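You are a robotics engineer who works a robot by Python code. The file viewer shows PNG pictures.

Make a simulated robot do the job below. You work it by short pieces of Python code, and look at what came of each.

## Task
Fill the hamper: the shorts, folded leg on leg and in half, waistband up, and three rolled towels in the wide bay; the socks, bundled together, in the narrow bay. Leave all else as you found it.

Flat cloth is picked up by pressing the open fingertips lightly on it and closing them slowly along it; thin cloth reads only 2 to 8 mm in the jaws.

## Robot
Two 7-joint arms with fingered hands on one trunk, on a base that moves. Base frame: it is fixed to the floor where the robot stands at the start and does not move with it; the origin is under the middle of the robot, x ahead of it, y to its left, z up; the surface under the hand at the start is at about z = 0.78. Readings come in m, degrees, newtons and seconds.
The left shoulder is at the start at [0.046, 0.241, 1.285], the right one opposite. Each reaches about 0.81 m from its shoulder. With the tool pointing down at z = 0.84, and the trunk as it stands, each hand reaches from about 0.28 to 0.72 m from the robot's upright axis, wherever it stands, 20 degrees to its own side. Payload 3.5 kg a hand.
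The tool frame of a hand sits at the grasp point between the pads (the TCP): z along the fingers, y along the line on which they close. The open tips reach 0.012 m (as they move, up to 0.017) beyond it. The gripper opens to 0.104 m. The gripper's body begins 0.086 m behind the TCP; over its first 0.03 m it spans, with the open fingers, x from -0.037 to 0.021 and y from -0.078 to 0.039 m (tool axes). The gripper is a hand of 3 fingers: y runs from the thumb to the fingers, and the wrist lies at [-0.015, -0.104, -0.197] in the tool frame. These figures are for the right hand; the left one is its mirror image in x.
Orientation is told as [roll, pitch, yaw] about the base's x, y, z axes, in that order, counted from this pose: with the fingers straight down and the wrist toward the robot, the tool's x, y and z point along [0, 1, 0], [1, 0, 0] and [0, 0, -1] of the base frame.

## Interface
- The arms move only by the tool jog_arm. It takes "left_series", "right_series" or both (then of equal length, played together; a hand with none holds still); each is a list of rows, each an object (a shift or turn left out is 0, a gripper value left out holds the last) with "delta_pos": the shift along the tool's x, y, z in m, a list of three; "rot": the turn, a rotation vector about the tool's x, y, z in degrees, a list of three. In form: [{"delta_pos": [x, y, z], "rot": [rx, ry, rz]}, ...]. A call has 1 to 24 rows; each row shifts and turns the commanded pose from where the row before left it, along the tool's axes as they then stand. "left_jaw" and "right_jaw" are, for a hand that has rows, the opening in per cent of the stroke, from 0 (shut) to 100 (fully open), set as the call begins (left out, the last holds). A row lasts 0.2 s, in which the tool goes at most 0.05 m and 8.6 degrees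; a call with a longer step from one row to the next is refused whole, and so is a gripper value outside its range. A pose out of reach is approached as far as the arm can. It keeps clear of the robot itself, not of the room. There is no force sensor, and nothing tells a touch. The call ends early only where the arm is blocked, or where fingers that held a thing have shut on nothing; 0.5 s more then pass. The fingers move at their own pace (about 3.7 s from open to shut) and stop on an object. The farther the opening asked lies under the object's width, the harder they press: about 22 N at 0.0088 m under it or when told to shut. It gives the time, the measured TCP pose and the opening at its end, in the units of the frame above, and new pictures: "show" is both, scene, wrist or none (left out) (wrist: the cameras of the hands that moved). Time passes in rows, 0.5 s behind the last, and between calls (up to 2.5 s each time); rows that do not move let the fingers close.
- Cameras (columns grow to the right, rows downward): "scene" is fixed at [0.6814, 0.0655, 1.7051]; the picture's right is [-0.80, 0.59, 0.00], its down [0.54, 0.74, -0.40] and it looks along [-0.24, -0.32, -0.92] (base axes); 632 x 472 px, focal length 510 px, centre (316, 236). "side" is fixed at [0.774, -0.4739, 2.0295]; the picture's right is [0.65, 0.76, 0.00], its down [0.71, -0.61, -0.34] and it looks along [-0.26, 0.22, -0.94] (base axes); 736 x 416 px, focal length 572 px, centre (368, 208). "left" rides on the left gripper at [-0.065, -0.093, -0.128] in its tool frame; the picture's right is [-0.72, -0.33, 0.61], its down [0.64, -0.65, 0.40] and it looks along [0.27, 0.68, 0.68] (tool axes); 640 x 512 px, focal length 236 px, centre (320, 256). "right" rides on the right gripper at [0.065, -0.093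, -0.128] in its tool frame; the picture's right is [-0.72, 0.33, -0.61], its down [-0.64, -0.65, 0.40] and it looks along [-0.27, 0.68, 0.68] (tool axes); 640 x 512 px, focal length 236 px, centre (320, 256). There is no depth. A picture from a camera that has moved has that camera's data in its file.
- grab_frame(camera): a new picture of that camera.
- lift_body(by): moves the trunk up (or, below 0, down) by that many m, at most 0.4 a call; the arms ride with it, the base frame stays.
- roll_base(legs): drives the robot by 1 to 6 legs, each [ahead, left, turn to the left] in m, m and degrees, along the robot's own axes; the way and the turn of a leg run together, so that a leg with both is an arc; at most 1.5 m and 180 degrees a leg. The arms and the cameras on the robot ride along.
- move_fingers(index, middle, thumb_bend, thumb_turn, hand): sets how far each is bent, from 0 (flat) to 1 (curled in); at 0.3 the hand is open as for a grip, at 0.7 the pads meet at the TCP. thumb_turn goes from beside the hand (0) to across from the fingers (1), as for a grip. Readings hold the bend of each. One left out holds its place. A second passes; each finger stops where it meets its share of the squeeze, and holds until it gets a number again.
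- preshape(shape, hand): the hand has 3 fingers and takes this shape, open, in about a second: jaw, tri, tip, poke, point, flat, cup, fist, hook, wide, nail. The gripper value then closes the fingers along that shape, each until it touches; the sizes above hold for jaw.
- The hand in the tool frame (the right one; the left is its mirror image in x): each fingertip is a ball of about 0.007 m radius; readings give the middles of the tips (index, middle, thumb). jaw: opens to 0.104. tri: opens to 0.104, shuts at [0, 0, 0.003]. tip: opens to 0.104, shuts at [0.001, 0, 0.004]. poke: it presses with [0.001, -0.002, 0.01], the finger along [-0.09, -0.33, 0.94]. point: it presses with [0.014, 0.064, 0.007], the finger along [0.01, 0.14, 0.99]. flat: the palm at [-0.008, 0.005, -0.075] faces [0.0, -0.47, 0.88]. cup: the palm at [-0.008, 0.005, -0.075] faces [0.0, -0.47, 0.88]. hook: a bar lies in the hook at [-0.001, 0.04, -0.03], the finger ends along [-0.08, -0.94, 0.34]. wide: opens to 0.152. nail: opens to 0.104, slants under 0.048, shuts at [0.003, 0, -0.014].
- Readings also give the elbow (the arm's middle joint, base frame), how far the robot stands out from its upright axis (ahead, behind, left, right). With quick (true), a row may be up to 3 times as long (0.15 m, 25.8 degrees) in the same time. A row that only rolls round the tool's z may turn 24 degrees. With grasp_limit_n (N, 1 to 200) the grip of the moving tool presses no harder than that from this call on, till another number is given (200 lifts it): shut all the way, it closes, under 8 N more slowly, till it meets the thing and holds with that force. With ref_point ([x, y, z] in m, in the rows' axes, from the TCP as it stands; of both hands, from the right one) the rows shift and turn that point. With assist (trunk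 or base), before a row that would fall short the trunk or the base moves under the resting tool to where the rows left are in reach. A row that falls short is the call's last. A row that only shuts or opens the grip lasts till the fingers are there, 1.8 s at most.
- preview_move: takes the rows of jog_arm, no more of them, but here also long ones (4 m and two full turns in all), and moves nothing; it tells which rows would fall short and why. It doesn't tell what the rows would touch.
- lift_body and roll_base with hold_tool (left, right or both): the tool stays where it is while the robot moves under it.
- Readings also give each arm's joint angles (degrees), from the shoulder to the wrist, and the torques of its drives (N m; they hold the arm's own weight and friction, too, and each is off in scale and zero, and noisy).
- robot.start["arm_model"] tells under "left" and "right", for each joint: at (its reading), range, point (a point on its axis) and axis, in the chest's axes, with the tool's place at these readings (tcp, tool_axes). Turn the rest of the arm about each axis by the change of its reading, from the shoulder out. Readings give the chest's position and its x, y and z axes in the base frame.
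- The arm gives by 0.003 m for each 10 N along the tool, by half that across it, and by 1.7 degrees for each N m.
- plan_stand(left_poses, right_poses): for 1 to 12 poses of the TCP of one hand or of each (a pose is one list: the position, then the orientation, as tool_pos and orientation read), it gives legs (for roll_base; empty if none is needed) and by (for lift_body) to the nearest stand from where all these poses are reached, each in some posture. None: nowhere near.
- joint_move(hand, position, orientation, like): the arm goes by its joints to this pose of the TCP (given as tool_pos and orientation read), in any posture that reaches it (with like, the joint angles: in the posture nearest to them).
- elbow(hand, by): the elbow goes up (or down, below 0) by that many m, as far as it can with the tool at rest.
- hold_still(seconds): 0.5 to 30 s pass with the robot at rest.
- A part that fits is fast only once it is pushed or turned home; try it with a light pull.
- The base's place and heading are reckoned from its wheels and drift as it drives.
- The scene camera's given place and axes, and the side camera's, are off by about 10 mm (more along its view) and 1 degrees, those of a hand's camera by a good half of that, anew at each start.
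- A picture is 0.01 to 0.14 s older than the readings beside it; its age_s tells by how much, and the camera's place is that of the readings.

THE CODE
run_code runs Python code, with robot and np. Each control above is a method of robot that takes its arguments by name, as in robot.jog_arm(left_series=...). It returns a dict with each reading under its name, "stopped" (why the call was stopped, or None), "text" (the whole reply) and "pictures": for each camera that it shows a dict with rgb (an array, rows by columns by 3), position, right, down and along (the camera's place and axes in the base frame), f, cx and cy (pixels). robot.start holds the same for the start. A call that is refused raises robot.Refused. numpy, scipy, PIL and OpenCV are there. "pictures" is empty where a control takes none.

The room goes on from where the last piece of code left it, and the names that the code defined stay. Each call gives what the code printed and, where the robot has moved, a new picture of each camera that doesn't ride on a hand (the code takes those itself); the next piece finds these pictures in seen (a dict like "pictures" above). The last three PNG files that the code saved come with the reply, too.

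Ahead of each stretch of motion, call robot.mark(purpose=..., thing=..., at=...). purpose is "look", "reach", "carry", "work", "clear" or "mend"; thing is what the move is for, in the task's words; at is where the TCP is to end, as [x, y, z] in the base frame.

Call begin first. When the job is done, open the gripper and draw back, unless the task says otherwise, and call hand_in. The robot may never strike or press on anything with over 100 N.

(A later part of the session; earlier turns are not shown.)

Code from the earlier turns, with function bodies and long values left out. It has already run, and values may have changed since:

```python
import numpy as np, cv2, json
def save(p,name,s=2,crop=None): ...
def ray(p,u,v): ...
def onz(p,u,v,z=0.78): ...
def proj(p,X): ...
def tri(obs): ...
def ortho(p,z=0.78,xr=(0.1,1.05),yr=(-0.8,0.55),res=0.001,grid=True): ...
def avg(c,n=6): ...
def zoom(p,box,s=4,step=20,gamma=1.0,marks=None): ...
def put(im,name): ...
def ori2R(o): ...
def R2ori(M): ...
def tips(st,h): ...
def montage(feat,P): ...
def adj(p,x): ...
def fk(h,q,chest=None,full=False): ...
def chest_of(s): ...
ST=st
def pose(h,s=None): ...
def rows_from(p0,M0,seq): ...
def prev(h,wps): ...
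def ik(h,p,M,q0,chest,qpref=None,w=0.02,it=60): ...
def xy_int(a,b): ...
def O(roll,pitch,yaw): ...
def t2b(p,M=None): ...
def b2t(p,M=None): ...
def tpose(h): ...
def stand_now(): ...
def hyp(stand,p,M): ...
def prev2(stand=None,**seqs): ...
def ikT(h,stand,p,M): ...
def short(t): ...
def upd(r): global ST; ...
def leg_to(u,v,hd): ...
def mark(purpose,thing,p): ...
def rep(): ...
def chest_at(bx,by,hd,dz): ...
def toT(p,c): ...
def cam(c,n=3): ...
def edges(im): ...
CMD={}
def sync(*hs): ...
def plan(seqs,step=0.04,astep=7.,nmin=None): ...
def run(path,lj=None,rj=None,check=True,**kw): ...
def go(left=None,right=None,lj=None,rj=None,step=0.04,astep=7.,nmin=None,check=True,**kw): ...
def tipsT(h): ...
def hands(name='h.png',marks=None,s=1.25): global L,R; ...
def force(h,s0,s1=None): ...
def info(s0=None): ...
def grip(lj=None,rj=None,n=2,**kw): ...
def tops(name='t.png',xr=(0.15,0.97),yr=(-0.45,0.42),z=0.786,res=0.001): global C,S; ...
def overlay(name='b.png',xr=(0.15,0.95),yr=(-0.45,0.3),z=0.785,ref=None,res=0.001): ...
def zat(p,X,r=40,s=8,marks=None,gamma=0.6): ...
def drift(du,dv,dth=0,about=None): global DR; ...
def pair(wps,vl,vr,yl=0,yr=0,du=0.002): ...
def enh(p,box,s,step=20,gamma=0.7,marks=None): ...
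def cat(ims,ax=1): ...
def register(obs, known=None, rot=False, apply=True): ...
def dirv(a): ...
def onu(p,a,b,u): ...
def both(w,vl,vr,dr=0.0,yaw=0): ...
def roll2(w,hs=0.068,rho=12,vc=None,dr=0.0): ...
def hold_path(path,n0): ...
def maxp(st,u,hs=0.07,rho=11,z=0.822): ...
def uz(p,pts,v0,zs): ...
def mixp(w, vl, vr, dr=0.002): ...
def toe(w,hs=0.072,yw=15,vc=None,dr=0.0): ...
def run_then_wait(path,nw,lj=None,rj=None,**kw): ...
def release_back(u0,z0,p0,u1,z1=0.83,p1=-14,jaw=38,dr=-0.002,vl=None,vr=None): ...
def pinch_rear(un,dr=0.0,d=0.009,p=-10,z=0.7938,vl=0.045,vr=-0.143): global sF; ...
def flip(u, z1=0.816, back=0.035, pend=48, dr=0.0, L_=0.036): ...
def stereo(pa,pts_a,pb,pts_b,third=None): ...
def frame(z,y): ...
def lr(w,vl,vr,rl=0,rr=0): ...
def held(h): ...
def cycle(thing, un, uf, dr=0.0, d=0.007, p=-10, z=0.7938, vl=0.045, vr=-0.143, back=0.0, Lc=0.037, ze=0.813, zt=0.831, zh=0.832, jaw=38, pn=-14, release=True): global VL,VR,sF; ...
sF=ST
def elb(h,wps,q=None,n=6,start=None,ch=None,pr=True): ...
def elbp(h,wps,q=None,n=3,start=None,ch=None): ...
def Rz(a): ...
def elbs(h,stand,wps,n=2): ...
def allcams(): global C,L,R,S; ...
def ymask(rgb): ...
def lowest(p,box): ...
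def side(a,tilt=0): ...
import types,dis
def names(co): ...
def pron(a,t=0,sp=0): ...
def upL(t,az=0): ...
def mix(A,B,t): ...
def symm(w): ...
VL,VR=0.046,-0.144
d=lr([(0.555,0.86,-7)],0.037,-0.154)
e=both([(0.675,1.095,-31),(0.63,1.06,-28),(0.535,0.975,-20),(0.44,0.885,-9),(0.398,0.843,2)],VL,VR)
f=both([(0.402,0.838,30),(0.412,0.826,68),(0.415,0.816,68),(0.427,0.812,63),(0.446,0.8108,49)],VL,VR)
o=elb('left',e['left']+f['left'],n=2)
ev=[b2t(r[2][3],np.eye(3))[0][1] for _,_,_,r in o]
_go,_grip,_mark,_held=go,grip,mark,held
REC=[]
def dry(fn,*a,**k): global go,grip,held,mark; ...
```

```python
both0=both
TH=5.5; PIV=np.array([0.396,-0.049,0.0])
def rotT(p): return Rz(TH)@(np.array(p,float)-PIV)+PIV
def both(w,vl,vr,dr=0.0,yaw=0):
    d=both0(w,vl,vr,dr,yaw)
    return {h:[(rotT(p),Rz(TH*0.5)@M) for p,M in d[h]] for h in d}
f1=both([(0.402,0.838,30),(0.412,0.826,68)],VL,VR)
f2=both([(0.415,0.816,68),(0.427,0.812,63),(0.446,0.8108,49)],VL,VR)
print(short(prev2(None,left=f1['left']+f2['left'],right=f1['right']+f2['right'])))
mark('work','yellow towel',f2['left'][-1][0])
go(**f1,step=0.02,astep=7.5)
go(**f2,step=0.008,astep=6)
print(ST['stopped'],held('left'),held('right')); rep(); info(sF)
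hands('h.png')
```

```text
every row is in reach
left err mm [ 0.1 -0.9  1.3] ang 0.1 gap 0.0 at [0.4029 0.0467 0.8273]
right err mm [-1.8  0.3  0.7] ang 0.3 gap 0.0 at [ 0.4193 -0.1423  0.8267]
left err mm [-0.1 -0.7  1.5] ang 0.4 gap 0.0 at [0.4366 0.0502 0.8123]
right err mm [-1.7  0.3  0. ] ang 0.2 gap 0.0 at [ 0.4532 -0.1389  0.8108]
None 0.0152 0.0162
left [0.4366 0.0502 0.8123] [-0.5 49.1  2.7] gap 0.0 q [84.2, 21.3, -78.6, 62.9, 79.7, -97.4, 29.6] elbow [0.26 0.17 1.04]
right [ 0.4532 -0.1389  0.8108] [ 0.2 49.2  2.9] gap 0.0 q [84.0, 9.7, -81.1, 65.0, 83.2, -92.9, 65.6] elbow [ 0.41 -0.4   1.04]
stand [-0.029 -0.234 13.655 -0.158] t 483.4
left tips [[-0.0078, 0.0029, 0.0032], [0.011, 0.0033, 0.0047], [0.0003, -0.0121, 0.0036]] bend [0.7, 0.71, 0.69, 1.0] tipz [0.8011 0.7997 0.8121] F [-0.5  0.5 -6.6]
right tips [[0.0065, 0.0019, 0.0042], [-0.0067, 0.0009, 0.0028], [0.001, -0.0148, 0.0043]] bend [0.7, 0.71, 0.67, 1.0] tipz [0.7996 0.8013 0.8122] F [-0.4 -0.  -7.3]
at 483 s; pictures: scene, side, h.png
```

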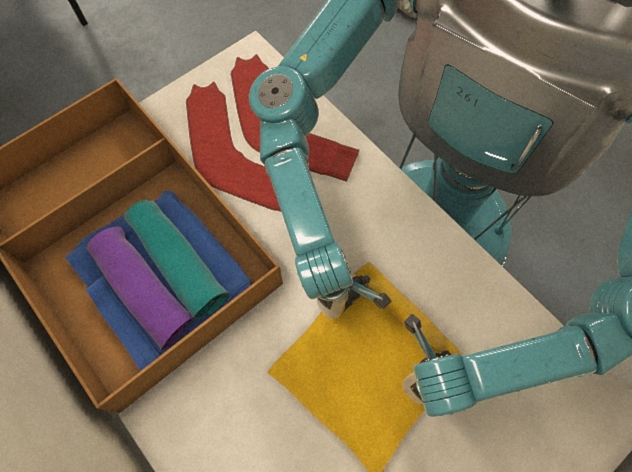

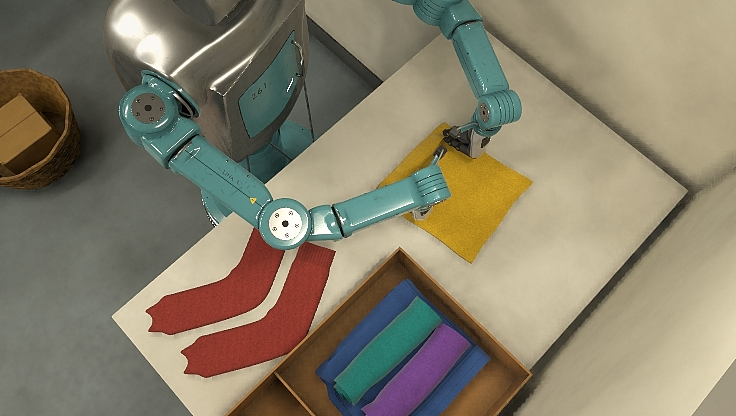

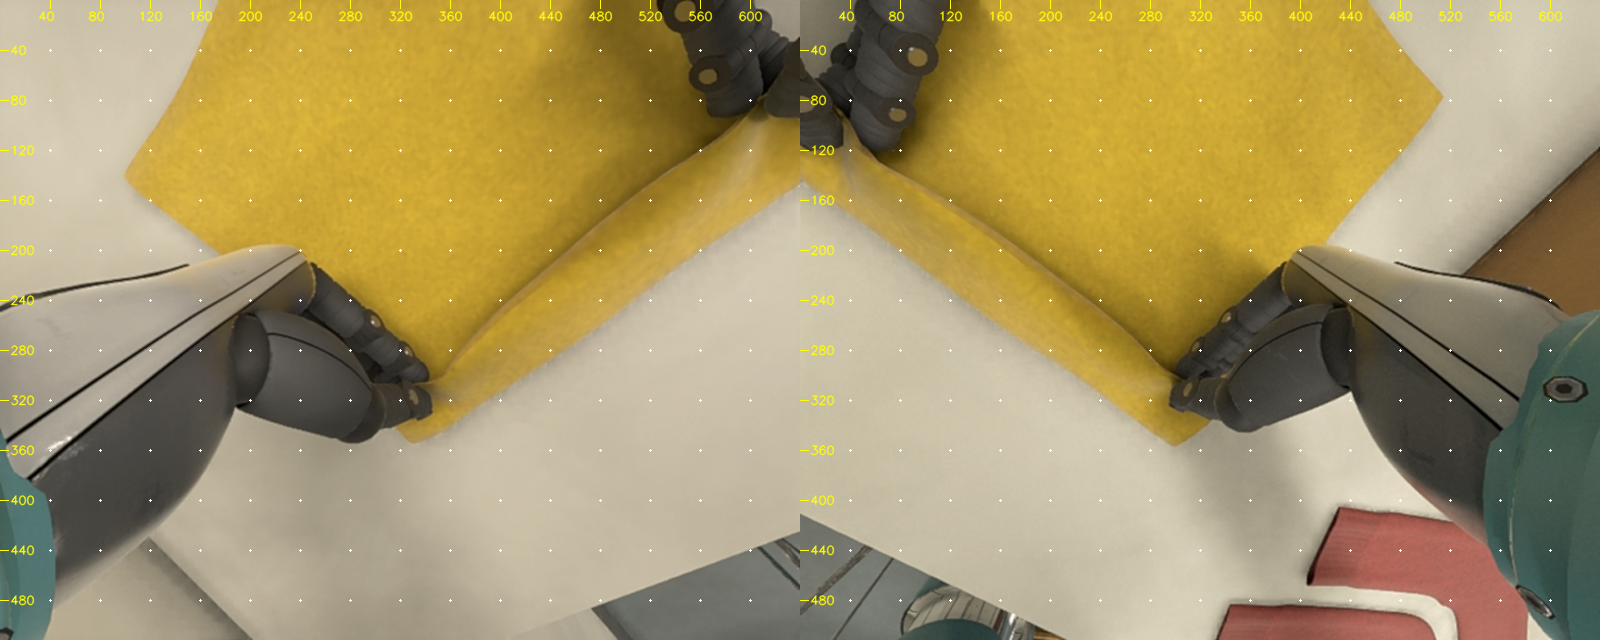

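```python
mark('clear','yellow towel',(0.416,0.045,0.83))
release_back(0.446,0.8108,49,0.416,z1=0.83,p1=-12,jaw=36,dr=0.002,vl=0.046,vr=-0.143)
print(ST['stopped']); rep()
tops('t.png',(0.33,0.72),(-0.22,0.17),0.795,0.0005)
hands('h.png')
```

```text
left err mm [ 0.3 -0.7  1.3] ang 0.4 gap 0.0384 at [0.4071 0.0468 0.8313]
right err mm [-1.5 -0.   0.4] ang 0.2 gap 0.0362 at [ 0.4254 -0.1405  0.8304]
None
left [0.4071 0.0468 0.8313] [ -0.3 -12.1   3.1] gap 0.0384 q [69.2, 55.8, -82.0, 132.2, 17.4, -69.5, 74.5] elbow [0.11 0.29 1.02]
right [ 0.4254 -0.1405  0.8304] [  0.2 -12.    2.8] gap 0.0362 q [89.6, 11.2, -104.7, 118.0, 29.1, -106.0, 118.3] elbow [ 0.41 -0.41  1.06]
stand [-0.029 -0.234 13.655 -0.158] t 486.3
at 486 s; pictures: scene, side, t.png, h.png
```

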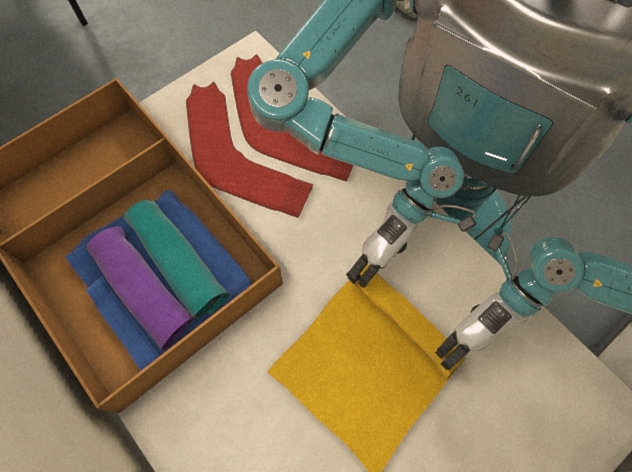

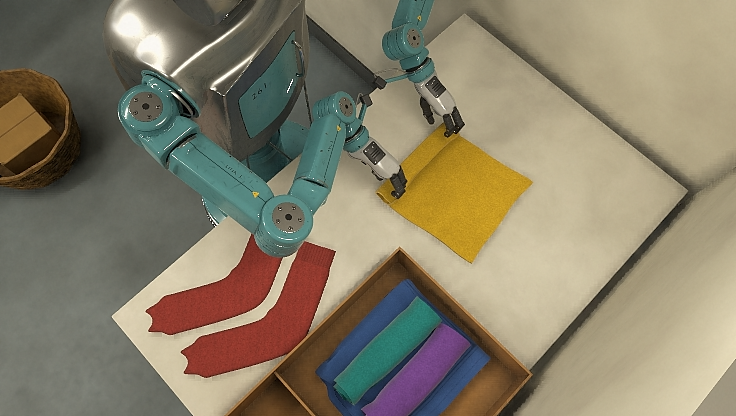

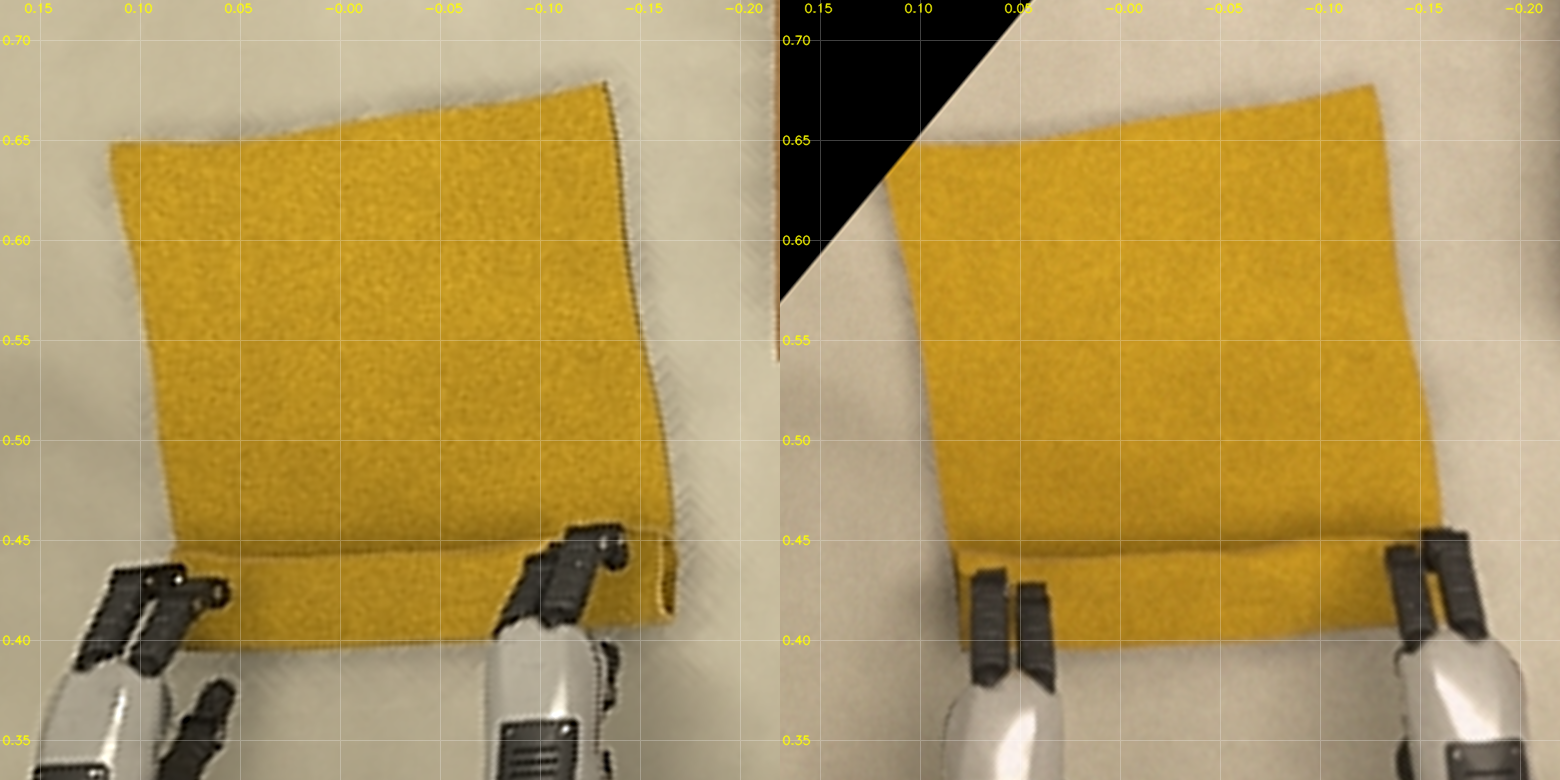

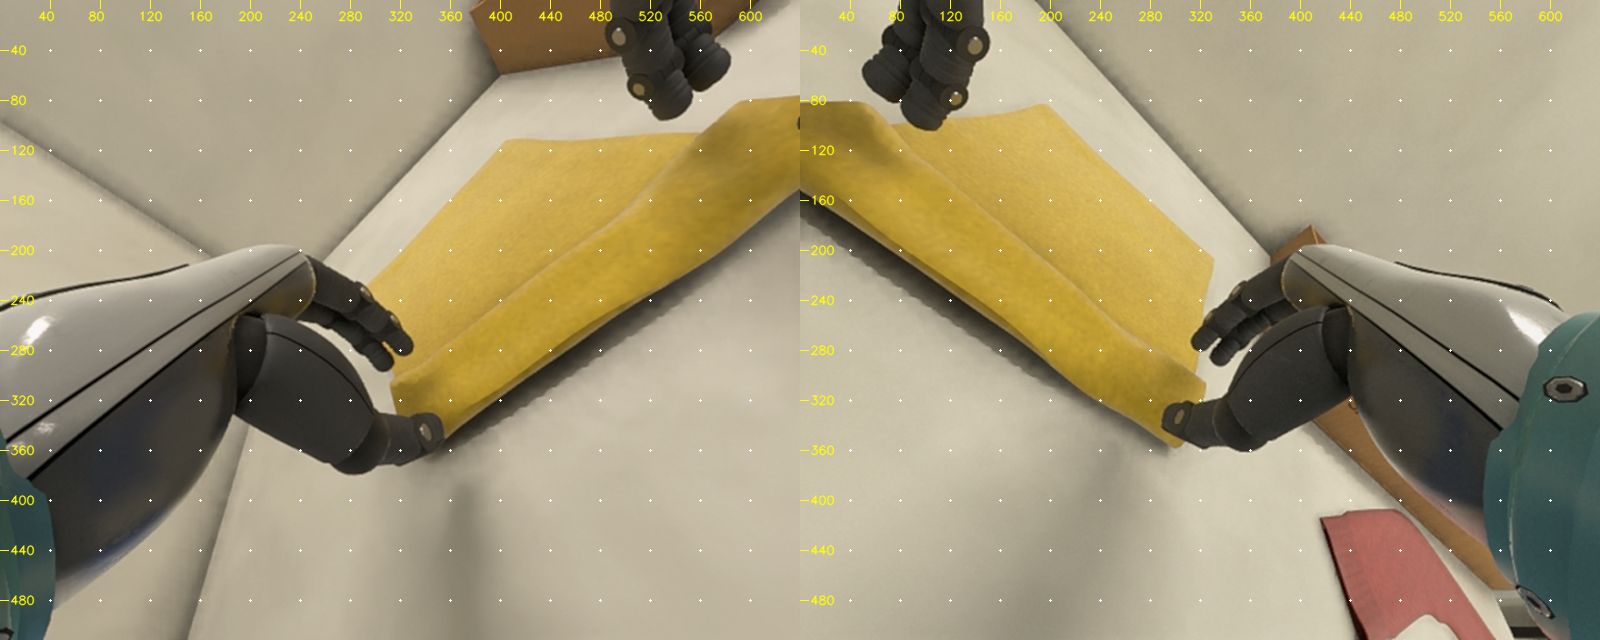

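```python
DRX=0.0
def both(w,vl,vr,dr=0.0,yaw=0):
    out={'left':[],'right':[]}
    for x in w:
        k=DRX*np.clip((x[2]+5)/50,0,1)
        d=both0([x],vl,vr,dr,yaw)
        for h,s in (('left',-0.3),('right',0.7)):
            p,M=d[h][0]; p=np.array(p,float); p[0]+=s*k
            out[h].append((rotT(p),Rz(TH*0.5)@M))
    return out
def unrot(u,v): return (Rz(-TH)@(np.array([u,v,0.])-PIV)+PIV)[:2]
TH=7.5; DRX=0.008
print(unrot(0.395,0.05),unrot(0.407,-0.14),unrot(0.443,0.05),unrot(0.456,-0.14),unrot(0.42,0.08),unrot(0.43,-0.166))
VL,VR=0.046,-0.143
cycle('yellow towel',0.408,0.456,dr=-0.013,vl=0.046,vr=-0.143)
print(ST['stopped']); rep()
```

```text
[0.40793065 0.04928357] [ 0.39502801 -0.14065727] [0.45552    0.04301831] [ 0.44360881 -0.14705305] [0.43663256 0.07576376] [ 0.41443756 -0.16943694]
left err mm [ 0.8 -0.2  3.6] ang 0.8 gap 0.0388 at [0.4033 0.0475 0.7974]
right err mm [-2.4  0.6  3.3] ang 0.2 gap 0.036 at [ 0.4118 -0.1408  0.7971]
gaps 0.0056 0.0025 dt 2.4 z 0.799 0.7973
left tips [[-0.0009, 0.0099, 0.0038], [0.0124, 0.0078, 0.0033], [0.0013, -0.0063, 0.0006]] bend [0.68, 0.7, 0.68, 1.0] tipz [0.7901 0.7902 0.7903] F [ 1.6 -2.   5.8]
right tips [[0.0102, 0.0069, 0.0033], [-0.0114, 0.0075, 0.0022], [0.0041, -0.0068, 0.0031]] bend [0.69, 0.7, 0.69, 1.0] tipz [0.7883 0.7894 0.786 ] F [ 0.  -0.3  7.1]
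left err mm [ 0.1 -0.3  0.5] ang 0.2 gap 0.001 at [0.4664 0.0572 0.8135]
right err mm [-1.9  0.1  0.8] ang 0.3 gap 0.0014 at [ 0.4909 -0.1325  0.8138]
left tips [[-0.0052, 0.0069, 0.0042], [0.0114, 0.0048, 0.0027], [-0.0007, -0.007, 0.0019]] bend [0.7, 0.71, 0.69, 1.0] tipz [0.7986 0.8011 0.8103] F 
right tips [[0.0098, 0.0059, 0.0043], [-0.0107, 0.0036, 0.0009], [0.0028, -0.0074, 0.0031]] bend [0.7, 0.72, 0.7, 1.0] tipz [0.7996 0.8035 0.8101] F 
left err mm [-0.7 -0.6  0.8] ang 0.3 gap 0.0404 at [0.4325 0.0511 0.8328]
right err mm [-2.1  0.2  0.6] ang 0.2 gap 0.0406 at [ 0.4493 -0.1363  0.8326]
None
left [0.4325 0.0511 0.8328] [ -0.2 -13.8   4. ] gap 0.0404 q [71.3, 53.6, -83.1, 127.7, 16.8, -67.7, 75.1] elbow [0.12 0.28 1.03]
right [ 0.4493 -0.1363  0.8326] [  0.2 -14.    3.6] gap 0.0406 q [91.9, 11.7, -106.5, 115.1, 28.2, -102.0, 117.1] elbow [ 0.41 -0.41  1.07]
stand [-0.029 -0.234 13.655 -0.158] t 495.6
at 496 s; pictures: scene, side, a.png, h.png, t.png
```

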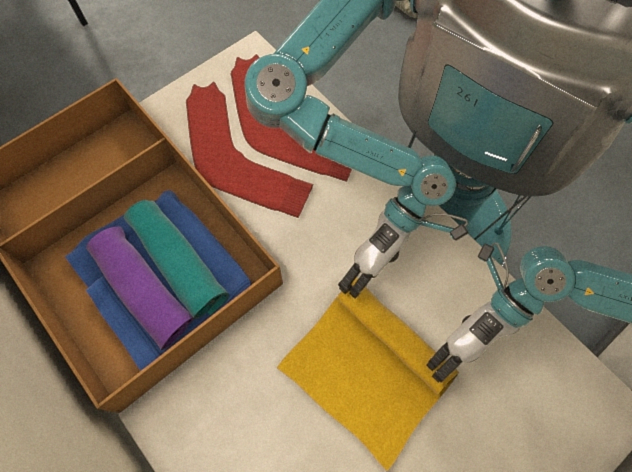

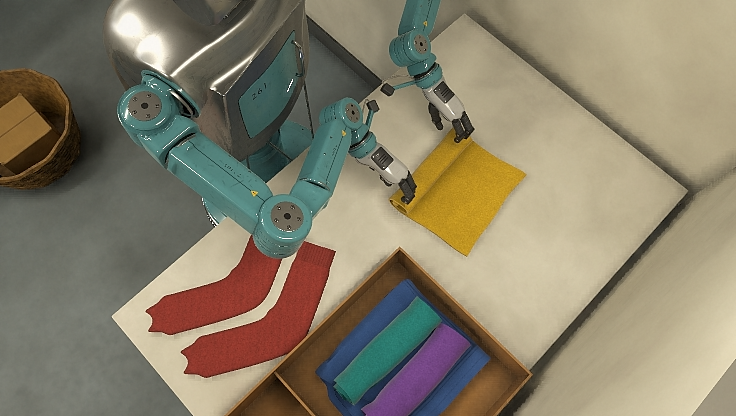

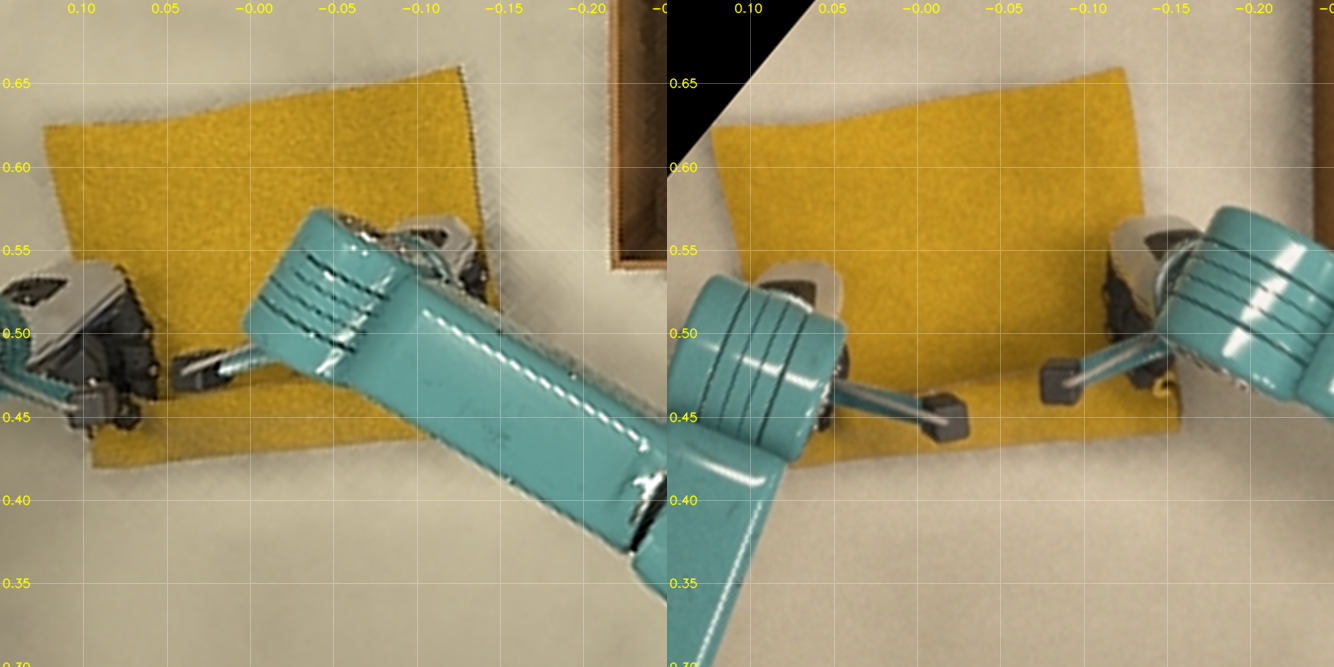

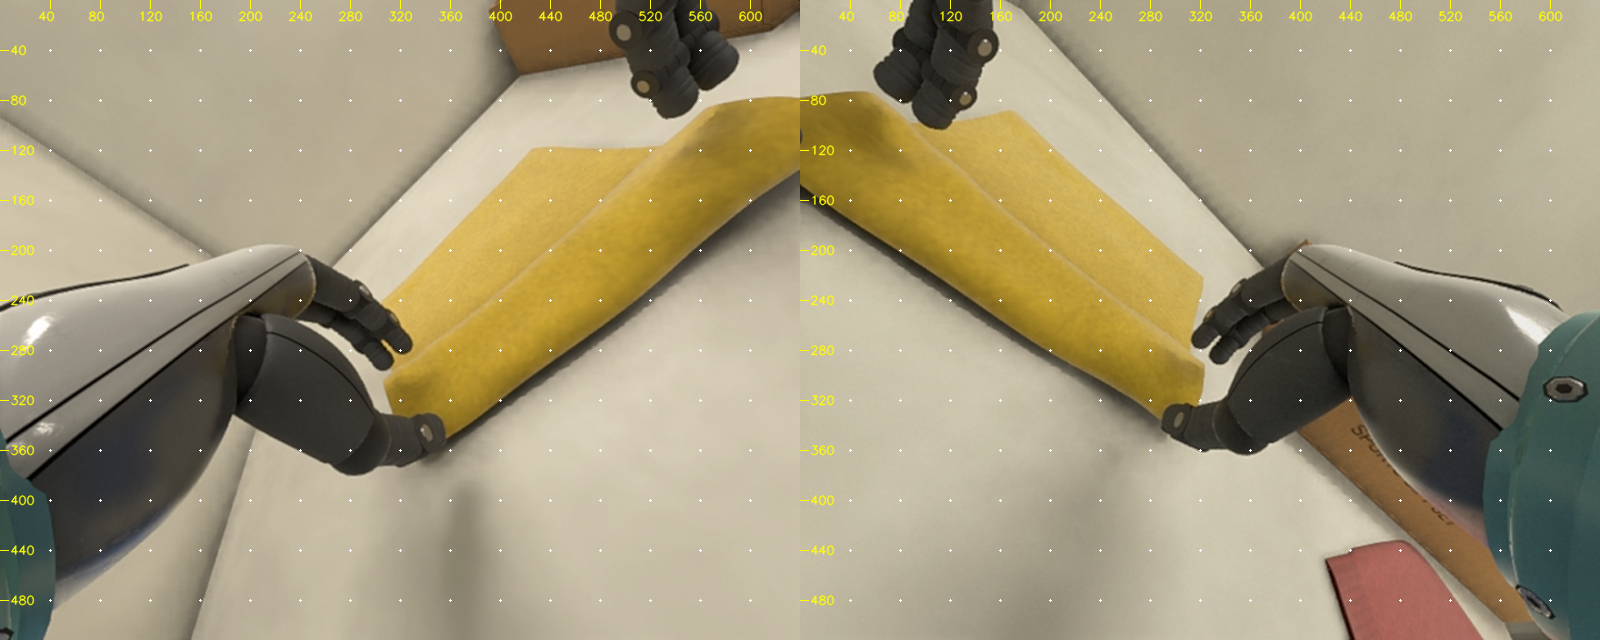

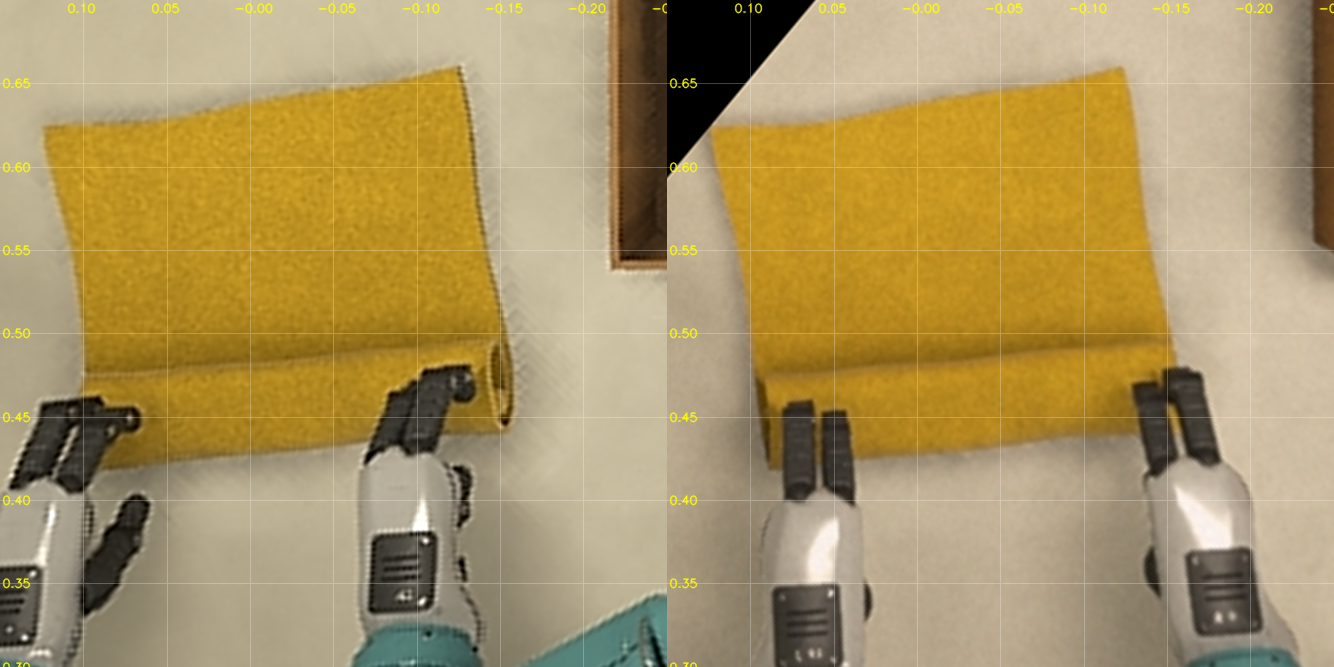

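```python
TH=8.5; DRX=0.006
a1,a2,b1,b2=unrot(0.4245,0.062),unrot(0.444,-0.125),unrot(0.479,0.068),unrot(0.498,-0.12); print(a1,a2,b1,b2)
VL,VR=0.054,-0.135
cycle('yellow towel',a1[0],b1[0],dr=a2[0]-a1[0],vl=VL,vr=VR,p=-15,z=0.795,back=0.035,Lc=0.038,ze=0.815,zt=0.833,zh=0.836,pn=-19)
print(ST['stopped']); rep()
```

```text
[0.4405938  0.05656819] [ 0.43223925 -0.13126006] [0.49538202 0.05444667] [ 0.48638515 -0.13429669]
left err mm [-0.1 -0.5  4.1] ang 0.2 gap 0.0404 at [0.4317 0.0599 0.7991]
right err mm [-2.4  0.6  4.2] ang 0.3 gap 0.0391 at [ 0.4491 -0.1271  0.7992]
gaps 0.0083 0.0042 dt 2.4 z 0.7995 0.7992
left tips [[-0.0052, 0.0109, 0.0036], [0.0109, 0.0125, 0.004], [-0.0018, -0.0062, 0.0022]] bend [0.68, 0.66, 0.69, 1.0] tipz [0.7919 0.792  0.7887] F [ 3.9 -0.7  3.6]
right tips [[0.0037, 0.0087, 0.0051], [-0.0103, 0.0093, 0.003], [-0.0022, -0.0108, 0.0021]] bend [0.67, 0.69, 0.67, 1.0] tipz [0.7896 0.7917 0.7873] F [3.2 2.1 5.4]
left err mm [ 0.6 -0.7  1.3] ang 0.4 gap 0.0044 at [0.4697 0.0669 0.8163]
right err mm [-1.6  0.5  0.4] ang 0.2 gap 0.0 at [ 0.4977 -0.1215  0.8154]
left tips [[-0.0071, 0.0085, 0.0031], [0.0111, 0.0082, 0.0031], [-0.0018, -0.008, 0.0017]] bend [0.7, 0.7, 0.69, 1.0] tipz [0.801  0.8011 0.814 ] F 
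right tips [[0.0049, 0.0047, 0.0044], [-0.01, 0.0054, 0.0029], [-0.0018, -0.0136, 0.0044]] bend [0.7, 0.71, 0.68, 1.0] tipz [0.802  0.8025 0.8153] F 
left err mm [ 0.4 -0.9  0.3] ang 0.4 gap 0.0398 at [0.4359 0.0601 0.8363]
right err mm [-0.9  0.3  0.3] ang 0.3 gap 0.0388 at [ 0.4584 -0.1262  0.8363]
None
left [0.4359 0.0601 0.8363] [ -0.1 -19.3   4.5] gap 0.0398 q [71.2, 56.0, -86.0, 128.9, 8.1, -65.3, 80.1] elbow [0.11 0.29 1.03]
right [ 0.4584 -0.1262  0.8363] [  0.2 -19.2   4.2] gap 0.0388 q [92.5, 9.2, -109.0, 113.3, 24.1, -103.1, 118.4] elbow [ 0.41 -0.4   1.07]
stand [-0.029 -0.234 13.655 -0.158] t 505.5
at 506 s; pictures: scene, side, a.png, h.png, t.png
```

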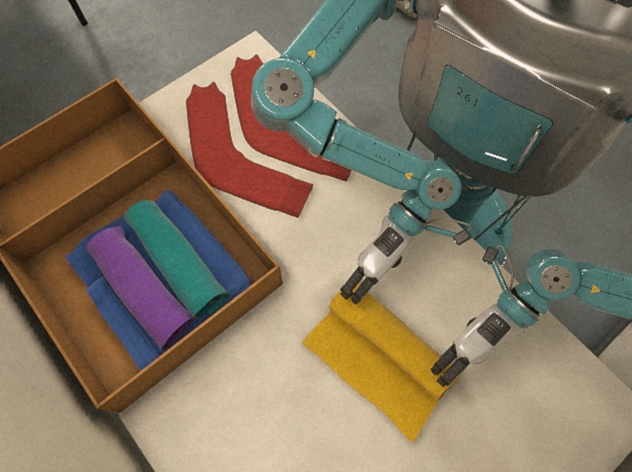

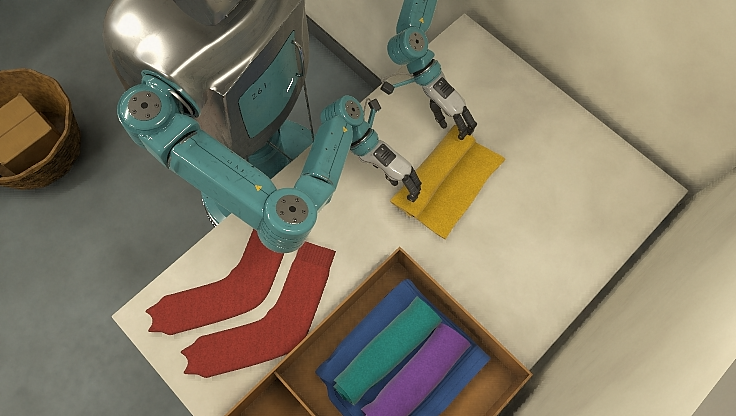

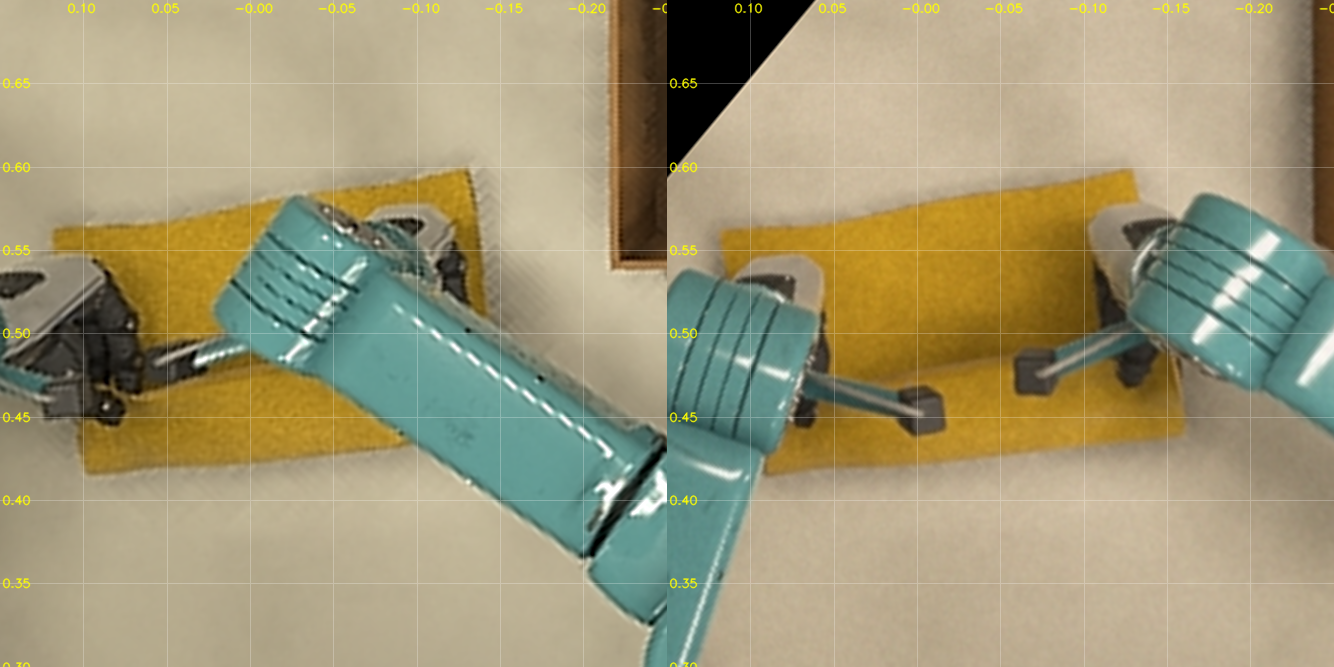

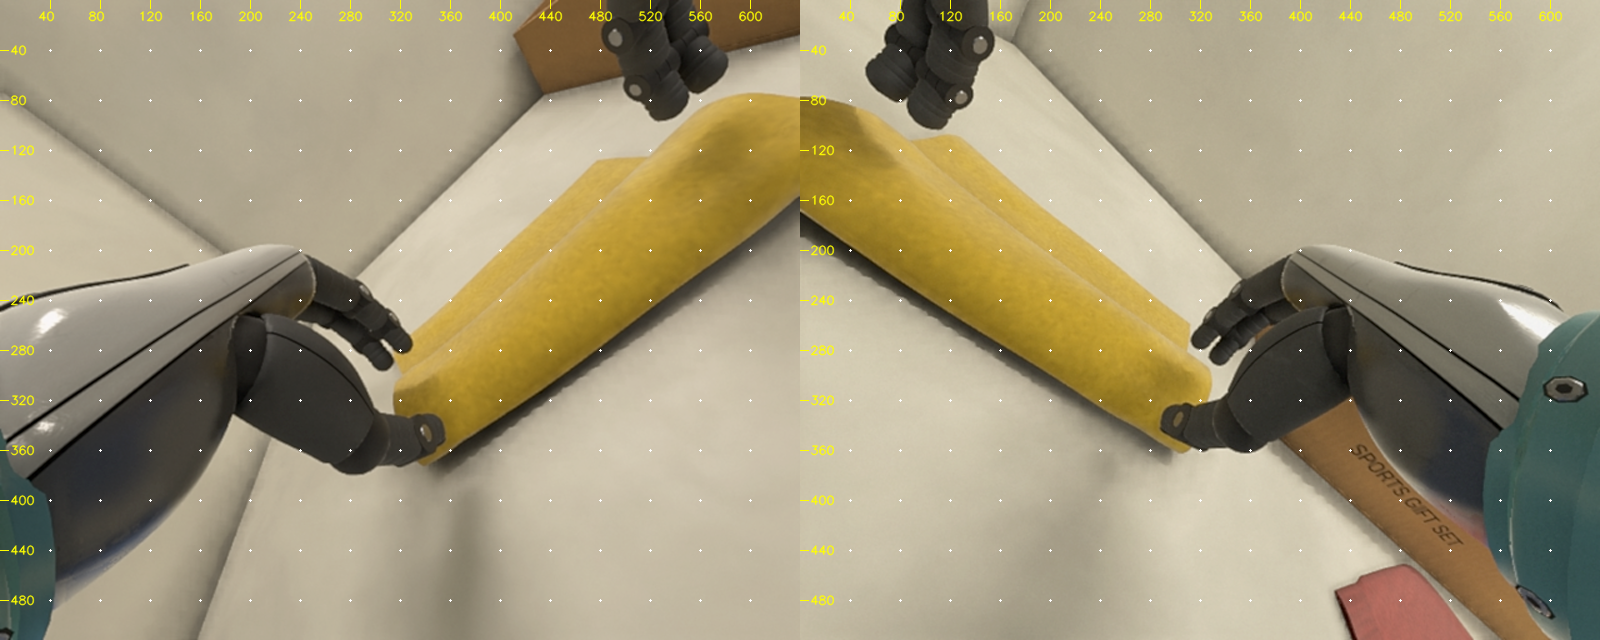

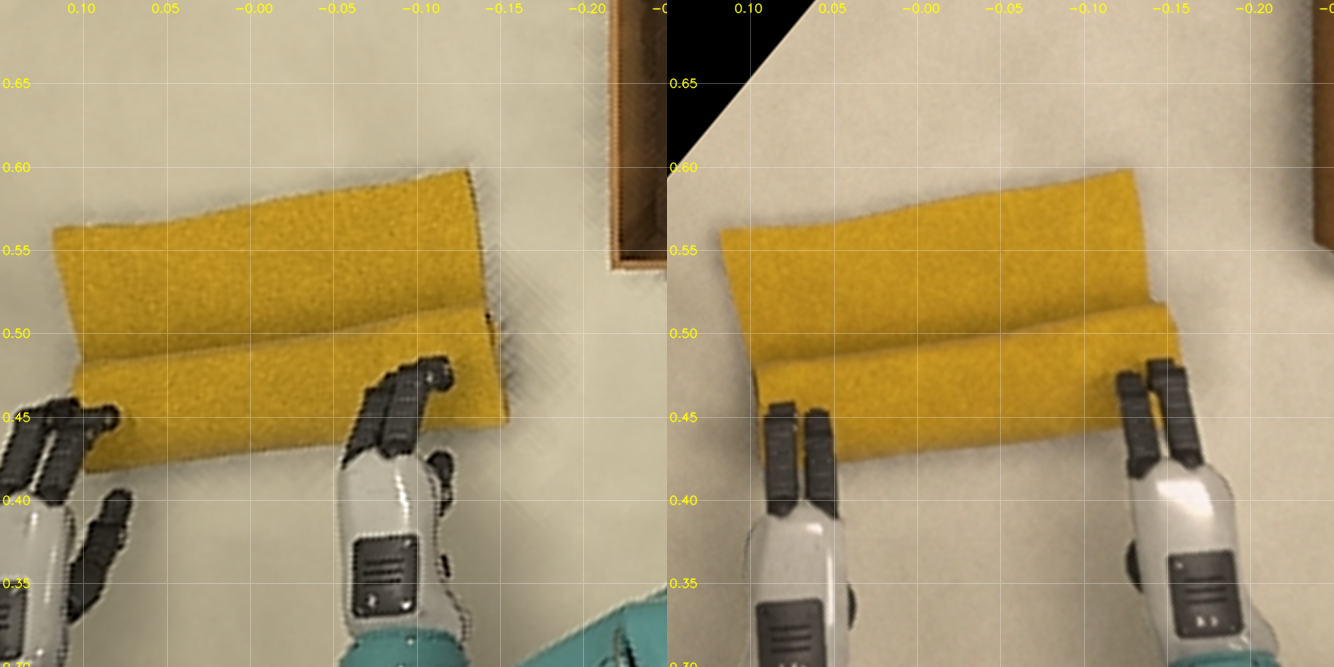

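```python
TH=8.5; DRX=0.0
a1,a2,b1,b2=unrot(0.4235,0.064),unrot(0.4475,-0.123),unrot(0.487,0.072),unrot(0.517,-0.117); print(a1,a2,b1,b2)
VL,VR=0.057,-0.131
cycle('yellow towel',a1[0],b1[0],dr=a2[0]-a1[0]+0.001,vl=VL,vr=VR,p=-21,z=0.797,back=0.03,Lc=0.042,ze=0.818,zt=0.838,zh=0.838,release=False)
print(ST['stopped']); rep(); print(CMD['left'][0],CMD['right'][0])
```

```text
[0.4399004  0.05869403] [ 0.43599642 -0.12979936] [0.50388538 0.05722026] [ 0.50561988 -0.13413802]
left err mm [-0.4 -0.7  4.9] ang 0.3 gap 0.0398 at [0.4302 0.0626 0.8019]
right err mm [-3.2  0.8  4.7] ang 0.4 gap 0.0388 at [ 0.4524 -0.1222  0.8017]
gaps 0.0 0.0 dt 2.7 z 0.8025 0.7992
left tips [[-0.0058, 0.0091, 0.0063], [0.0112, 0.011, 0.0041], [-0.0012, -0.0083, 0.0027]] bend [0.65, 0.67, 0.7, 1.0] tipz [0.793  0.7957 0.7899] F [ 3.4 -1.6  4.6]
right tips [[0.007, 0.0041, 0.0032], [-0.0104, 0.0039, 0.0028], [0.0002, -0.0096, 0.0026]] bend [0.7, 0.71, 0.69, 1.0] tipz [0.7907 0.7909 0.7863] F [0.6 0.7 2.5]
left err mm [ 0.4 -1.   0.7] ang 0.3 gap 0.0 at [0.4882 0.0724 0.8187]
right err mm [-1.6  0.3 -0.1] ang 0.2 gap 0.0 at [ 0.513  -0.1154  0.8179]
left tips [[-0.0056, 0.0071, 0.0049], [0.0108, 0.0081, 0.0028], [0.0001, -0.0077, 0.0034]] bend [0.67, 0.7, 0.7, 1.0] tipz [0.8032 0.8038 0.815 ] F 
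right tips [[0.0066, 0.0033, 0.0043], [-0.0107, 0.0041, 0.0018], [0.0004, -0.0099, 0.0034]] bend [0.69, 0.71, 0.69, 1.0] tipz [0.8056 0.8066 0.8158] F 
None
left [0.4882 0.0724 0.8187] [-0.3 46.9  4.3] gap 0.0 q [89.9, 11.2, -83.8, 36.9, 83.0, -92.7, 16.0] elbow [0.28 0.12 1.07]
right [ 0.513  -0.1154  0.8179] [ 0.3 46.9  4.5] gap 0.0 q [89.1, -5.5, -82.4, 30.9, 83.5, -90.8, 45.7] elbow [ 0.39 -0.32  1.06]
stand [-0.029 -0.234 13.655 -0.157] t 512.8
[0.48779986 0.07341349 0.818     ] [ 0.51459542 -0.11570316  0.818     ]
at 513 s; pictures: scene, side, a.png, h.png, t.png
```

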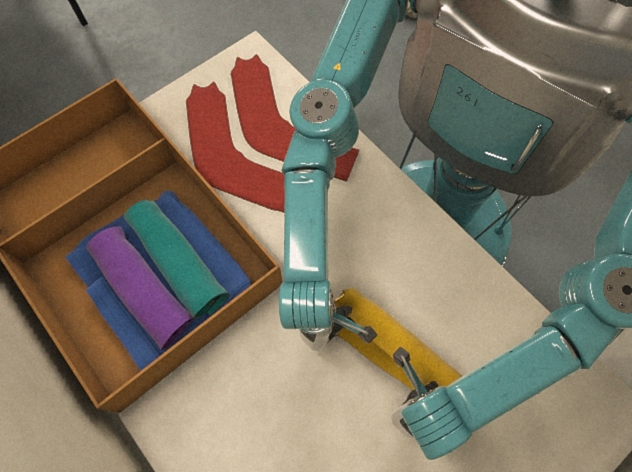

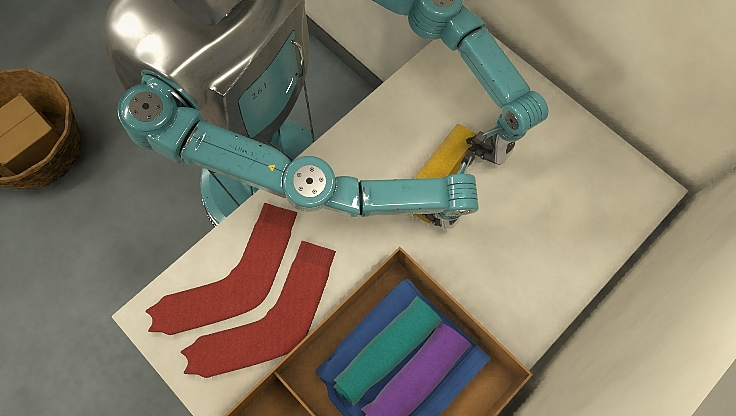

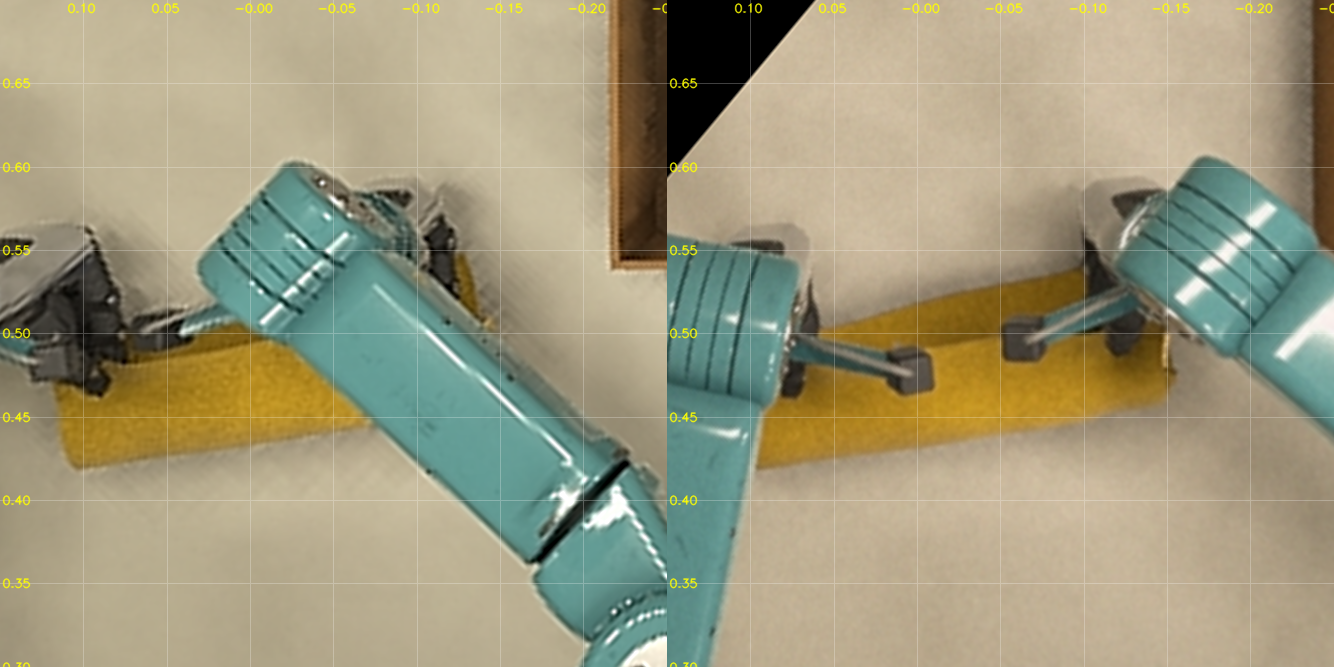

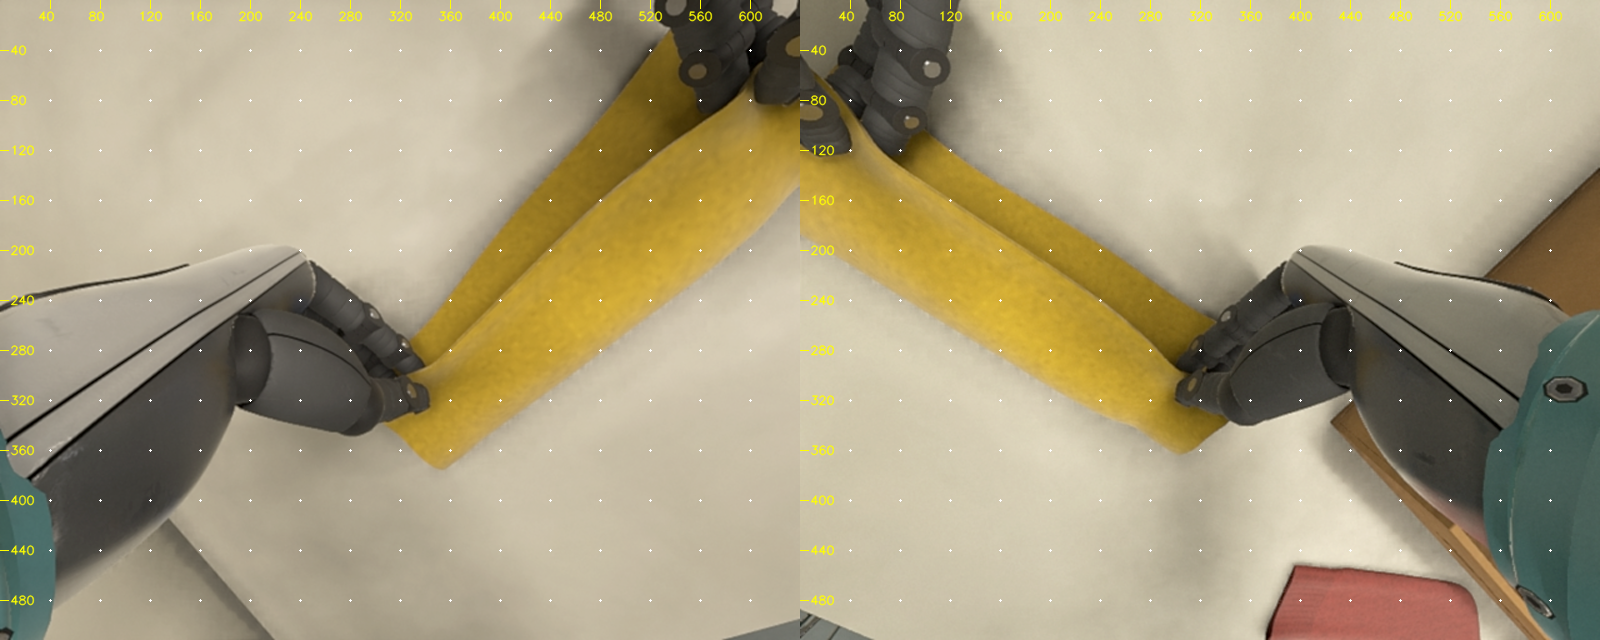

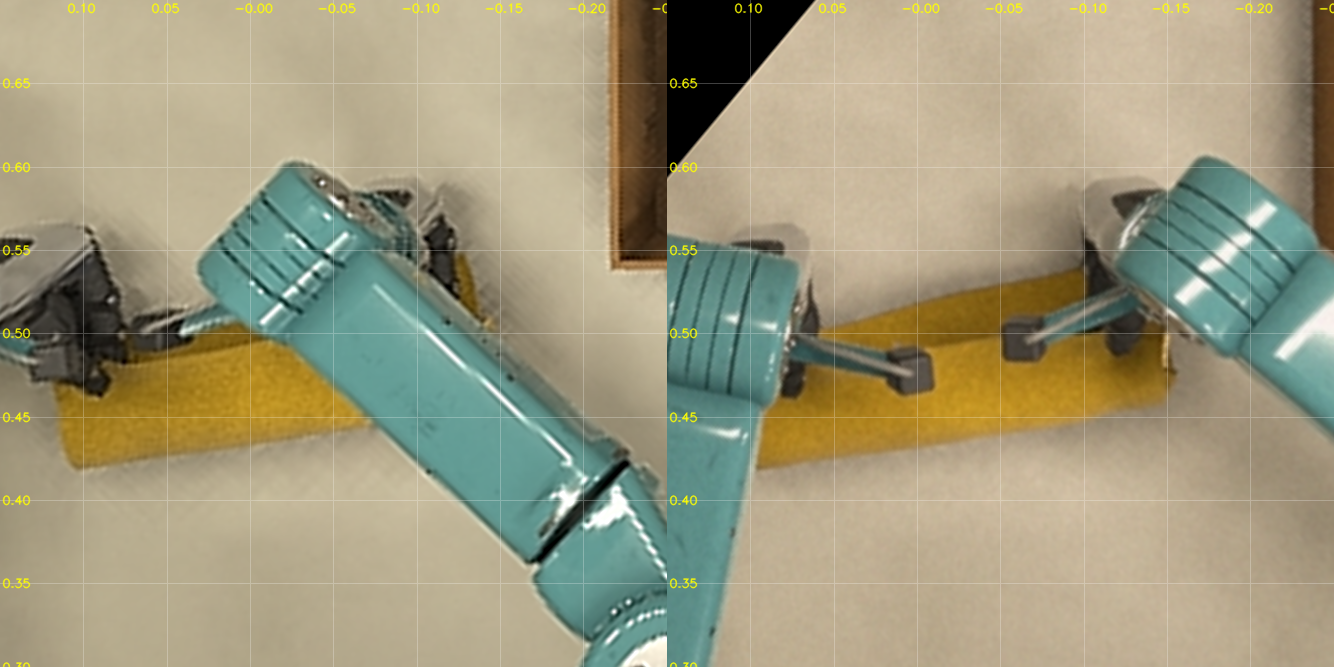

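```python
u0=unrot(*CMD['left'][0][:2])[0]; dr=unrot(*CMD['right'][0][:2])[0]-u0; print(u0,dr)
mark('clear','yellow towel',(0.465,0.07,0.855))
a_=both([(u0+0.003,0.827,44),(u0+0.014,0.842,33)],VL,VR,dr=dr)
go(**a_,lj=45,rj=45,step=[0.0035,0.009],astep=8)
mark('reach','yellow towel',(0.46,0.07,0.85))
b_=both([(u0+0.002,0.858,15),(u0-0.027,0.85,-10)],VL,VR,dr=dr+0.004)
go(**b_,lj=86,rj=86,step=0.02,astep=7)
print(ST['stopped']); rep()
tops('t.png',(0.36,0.62),(-0.2,0.16),0.80,0.00045)
hands('h.png')
```

```text
0.5048853823126173 -0.0014519895802755922
left err mm [-0.4 -0.7  1. ] ang 0.2 gap 0.0472 at [0.5012 0.0748 0.843 ]
right err mm [-1.3  0.3  0.3] ang 0.2 gap 0.0464 at [ 0.5271 -0.1133  0.8423]
left err mm [-0.1 -0.5  0.2] ang 0.1 gap 0.0895 at [0.461  0.069  0.8502]
right err mm [-1.6 -0.1 -0.3] ang 0.2 gap 0.09 at [ 0.4902 -0.1192  0.8497]
None
left [0.461  0.069  0.8502] [  0.  -10.    4.4] gap 0.0895 q [80.9, 52.4, -85.7, 120.5, 29.5, -64.7, 70.4] elbow [0.14 0.28 1.05]
right [ 0.4902 -0.1192  0.8497] [  0.1 -10.    4.4] gap 0.09 q [95.9, 12.4, -103.1, 106.3, 35.6, -92.4, 109.3] elbow [ 0.42 -0.41  1.09]
stand [-0.029 -0.234 13.655 -0.158] t 516.7
at 517 s; pictures: scene, side, t.png, h.png
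```

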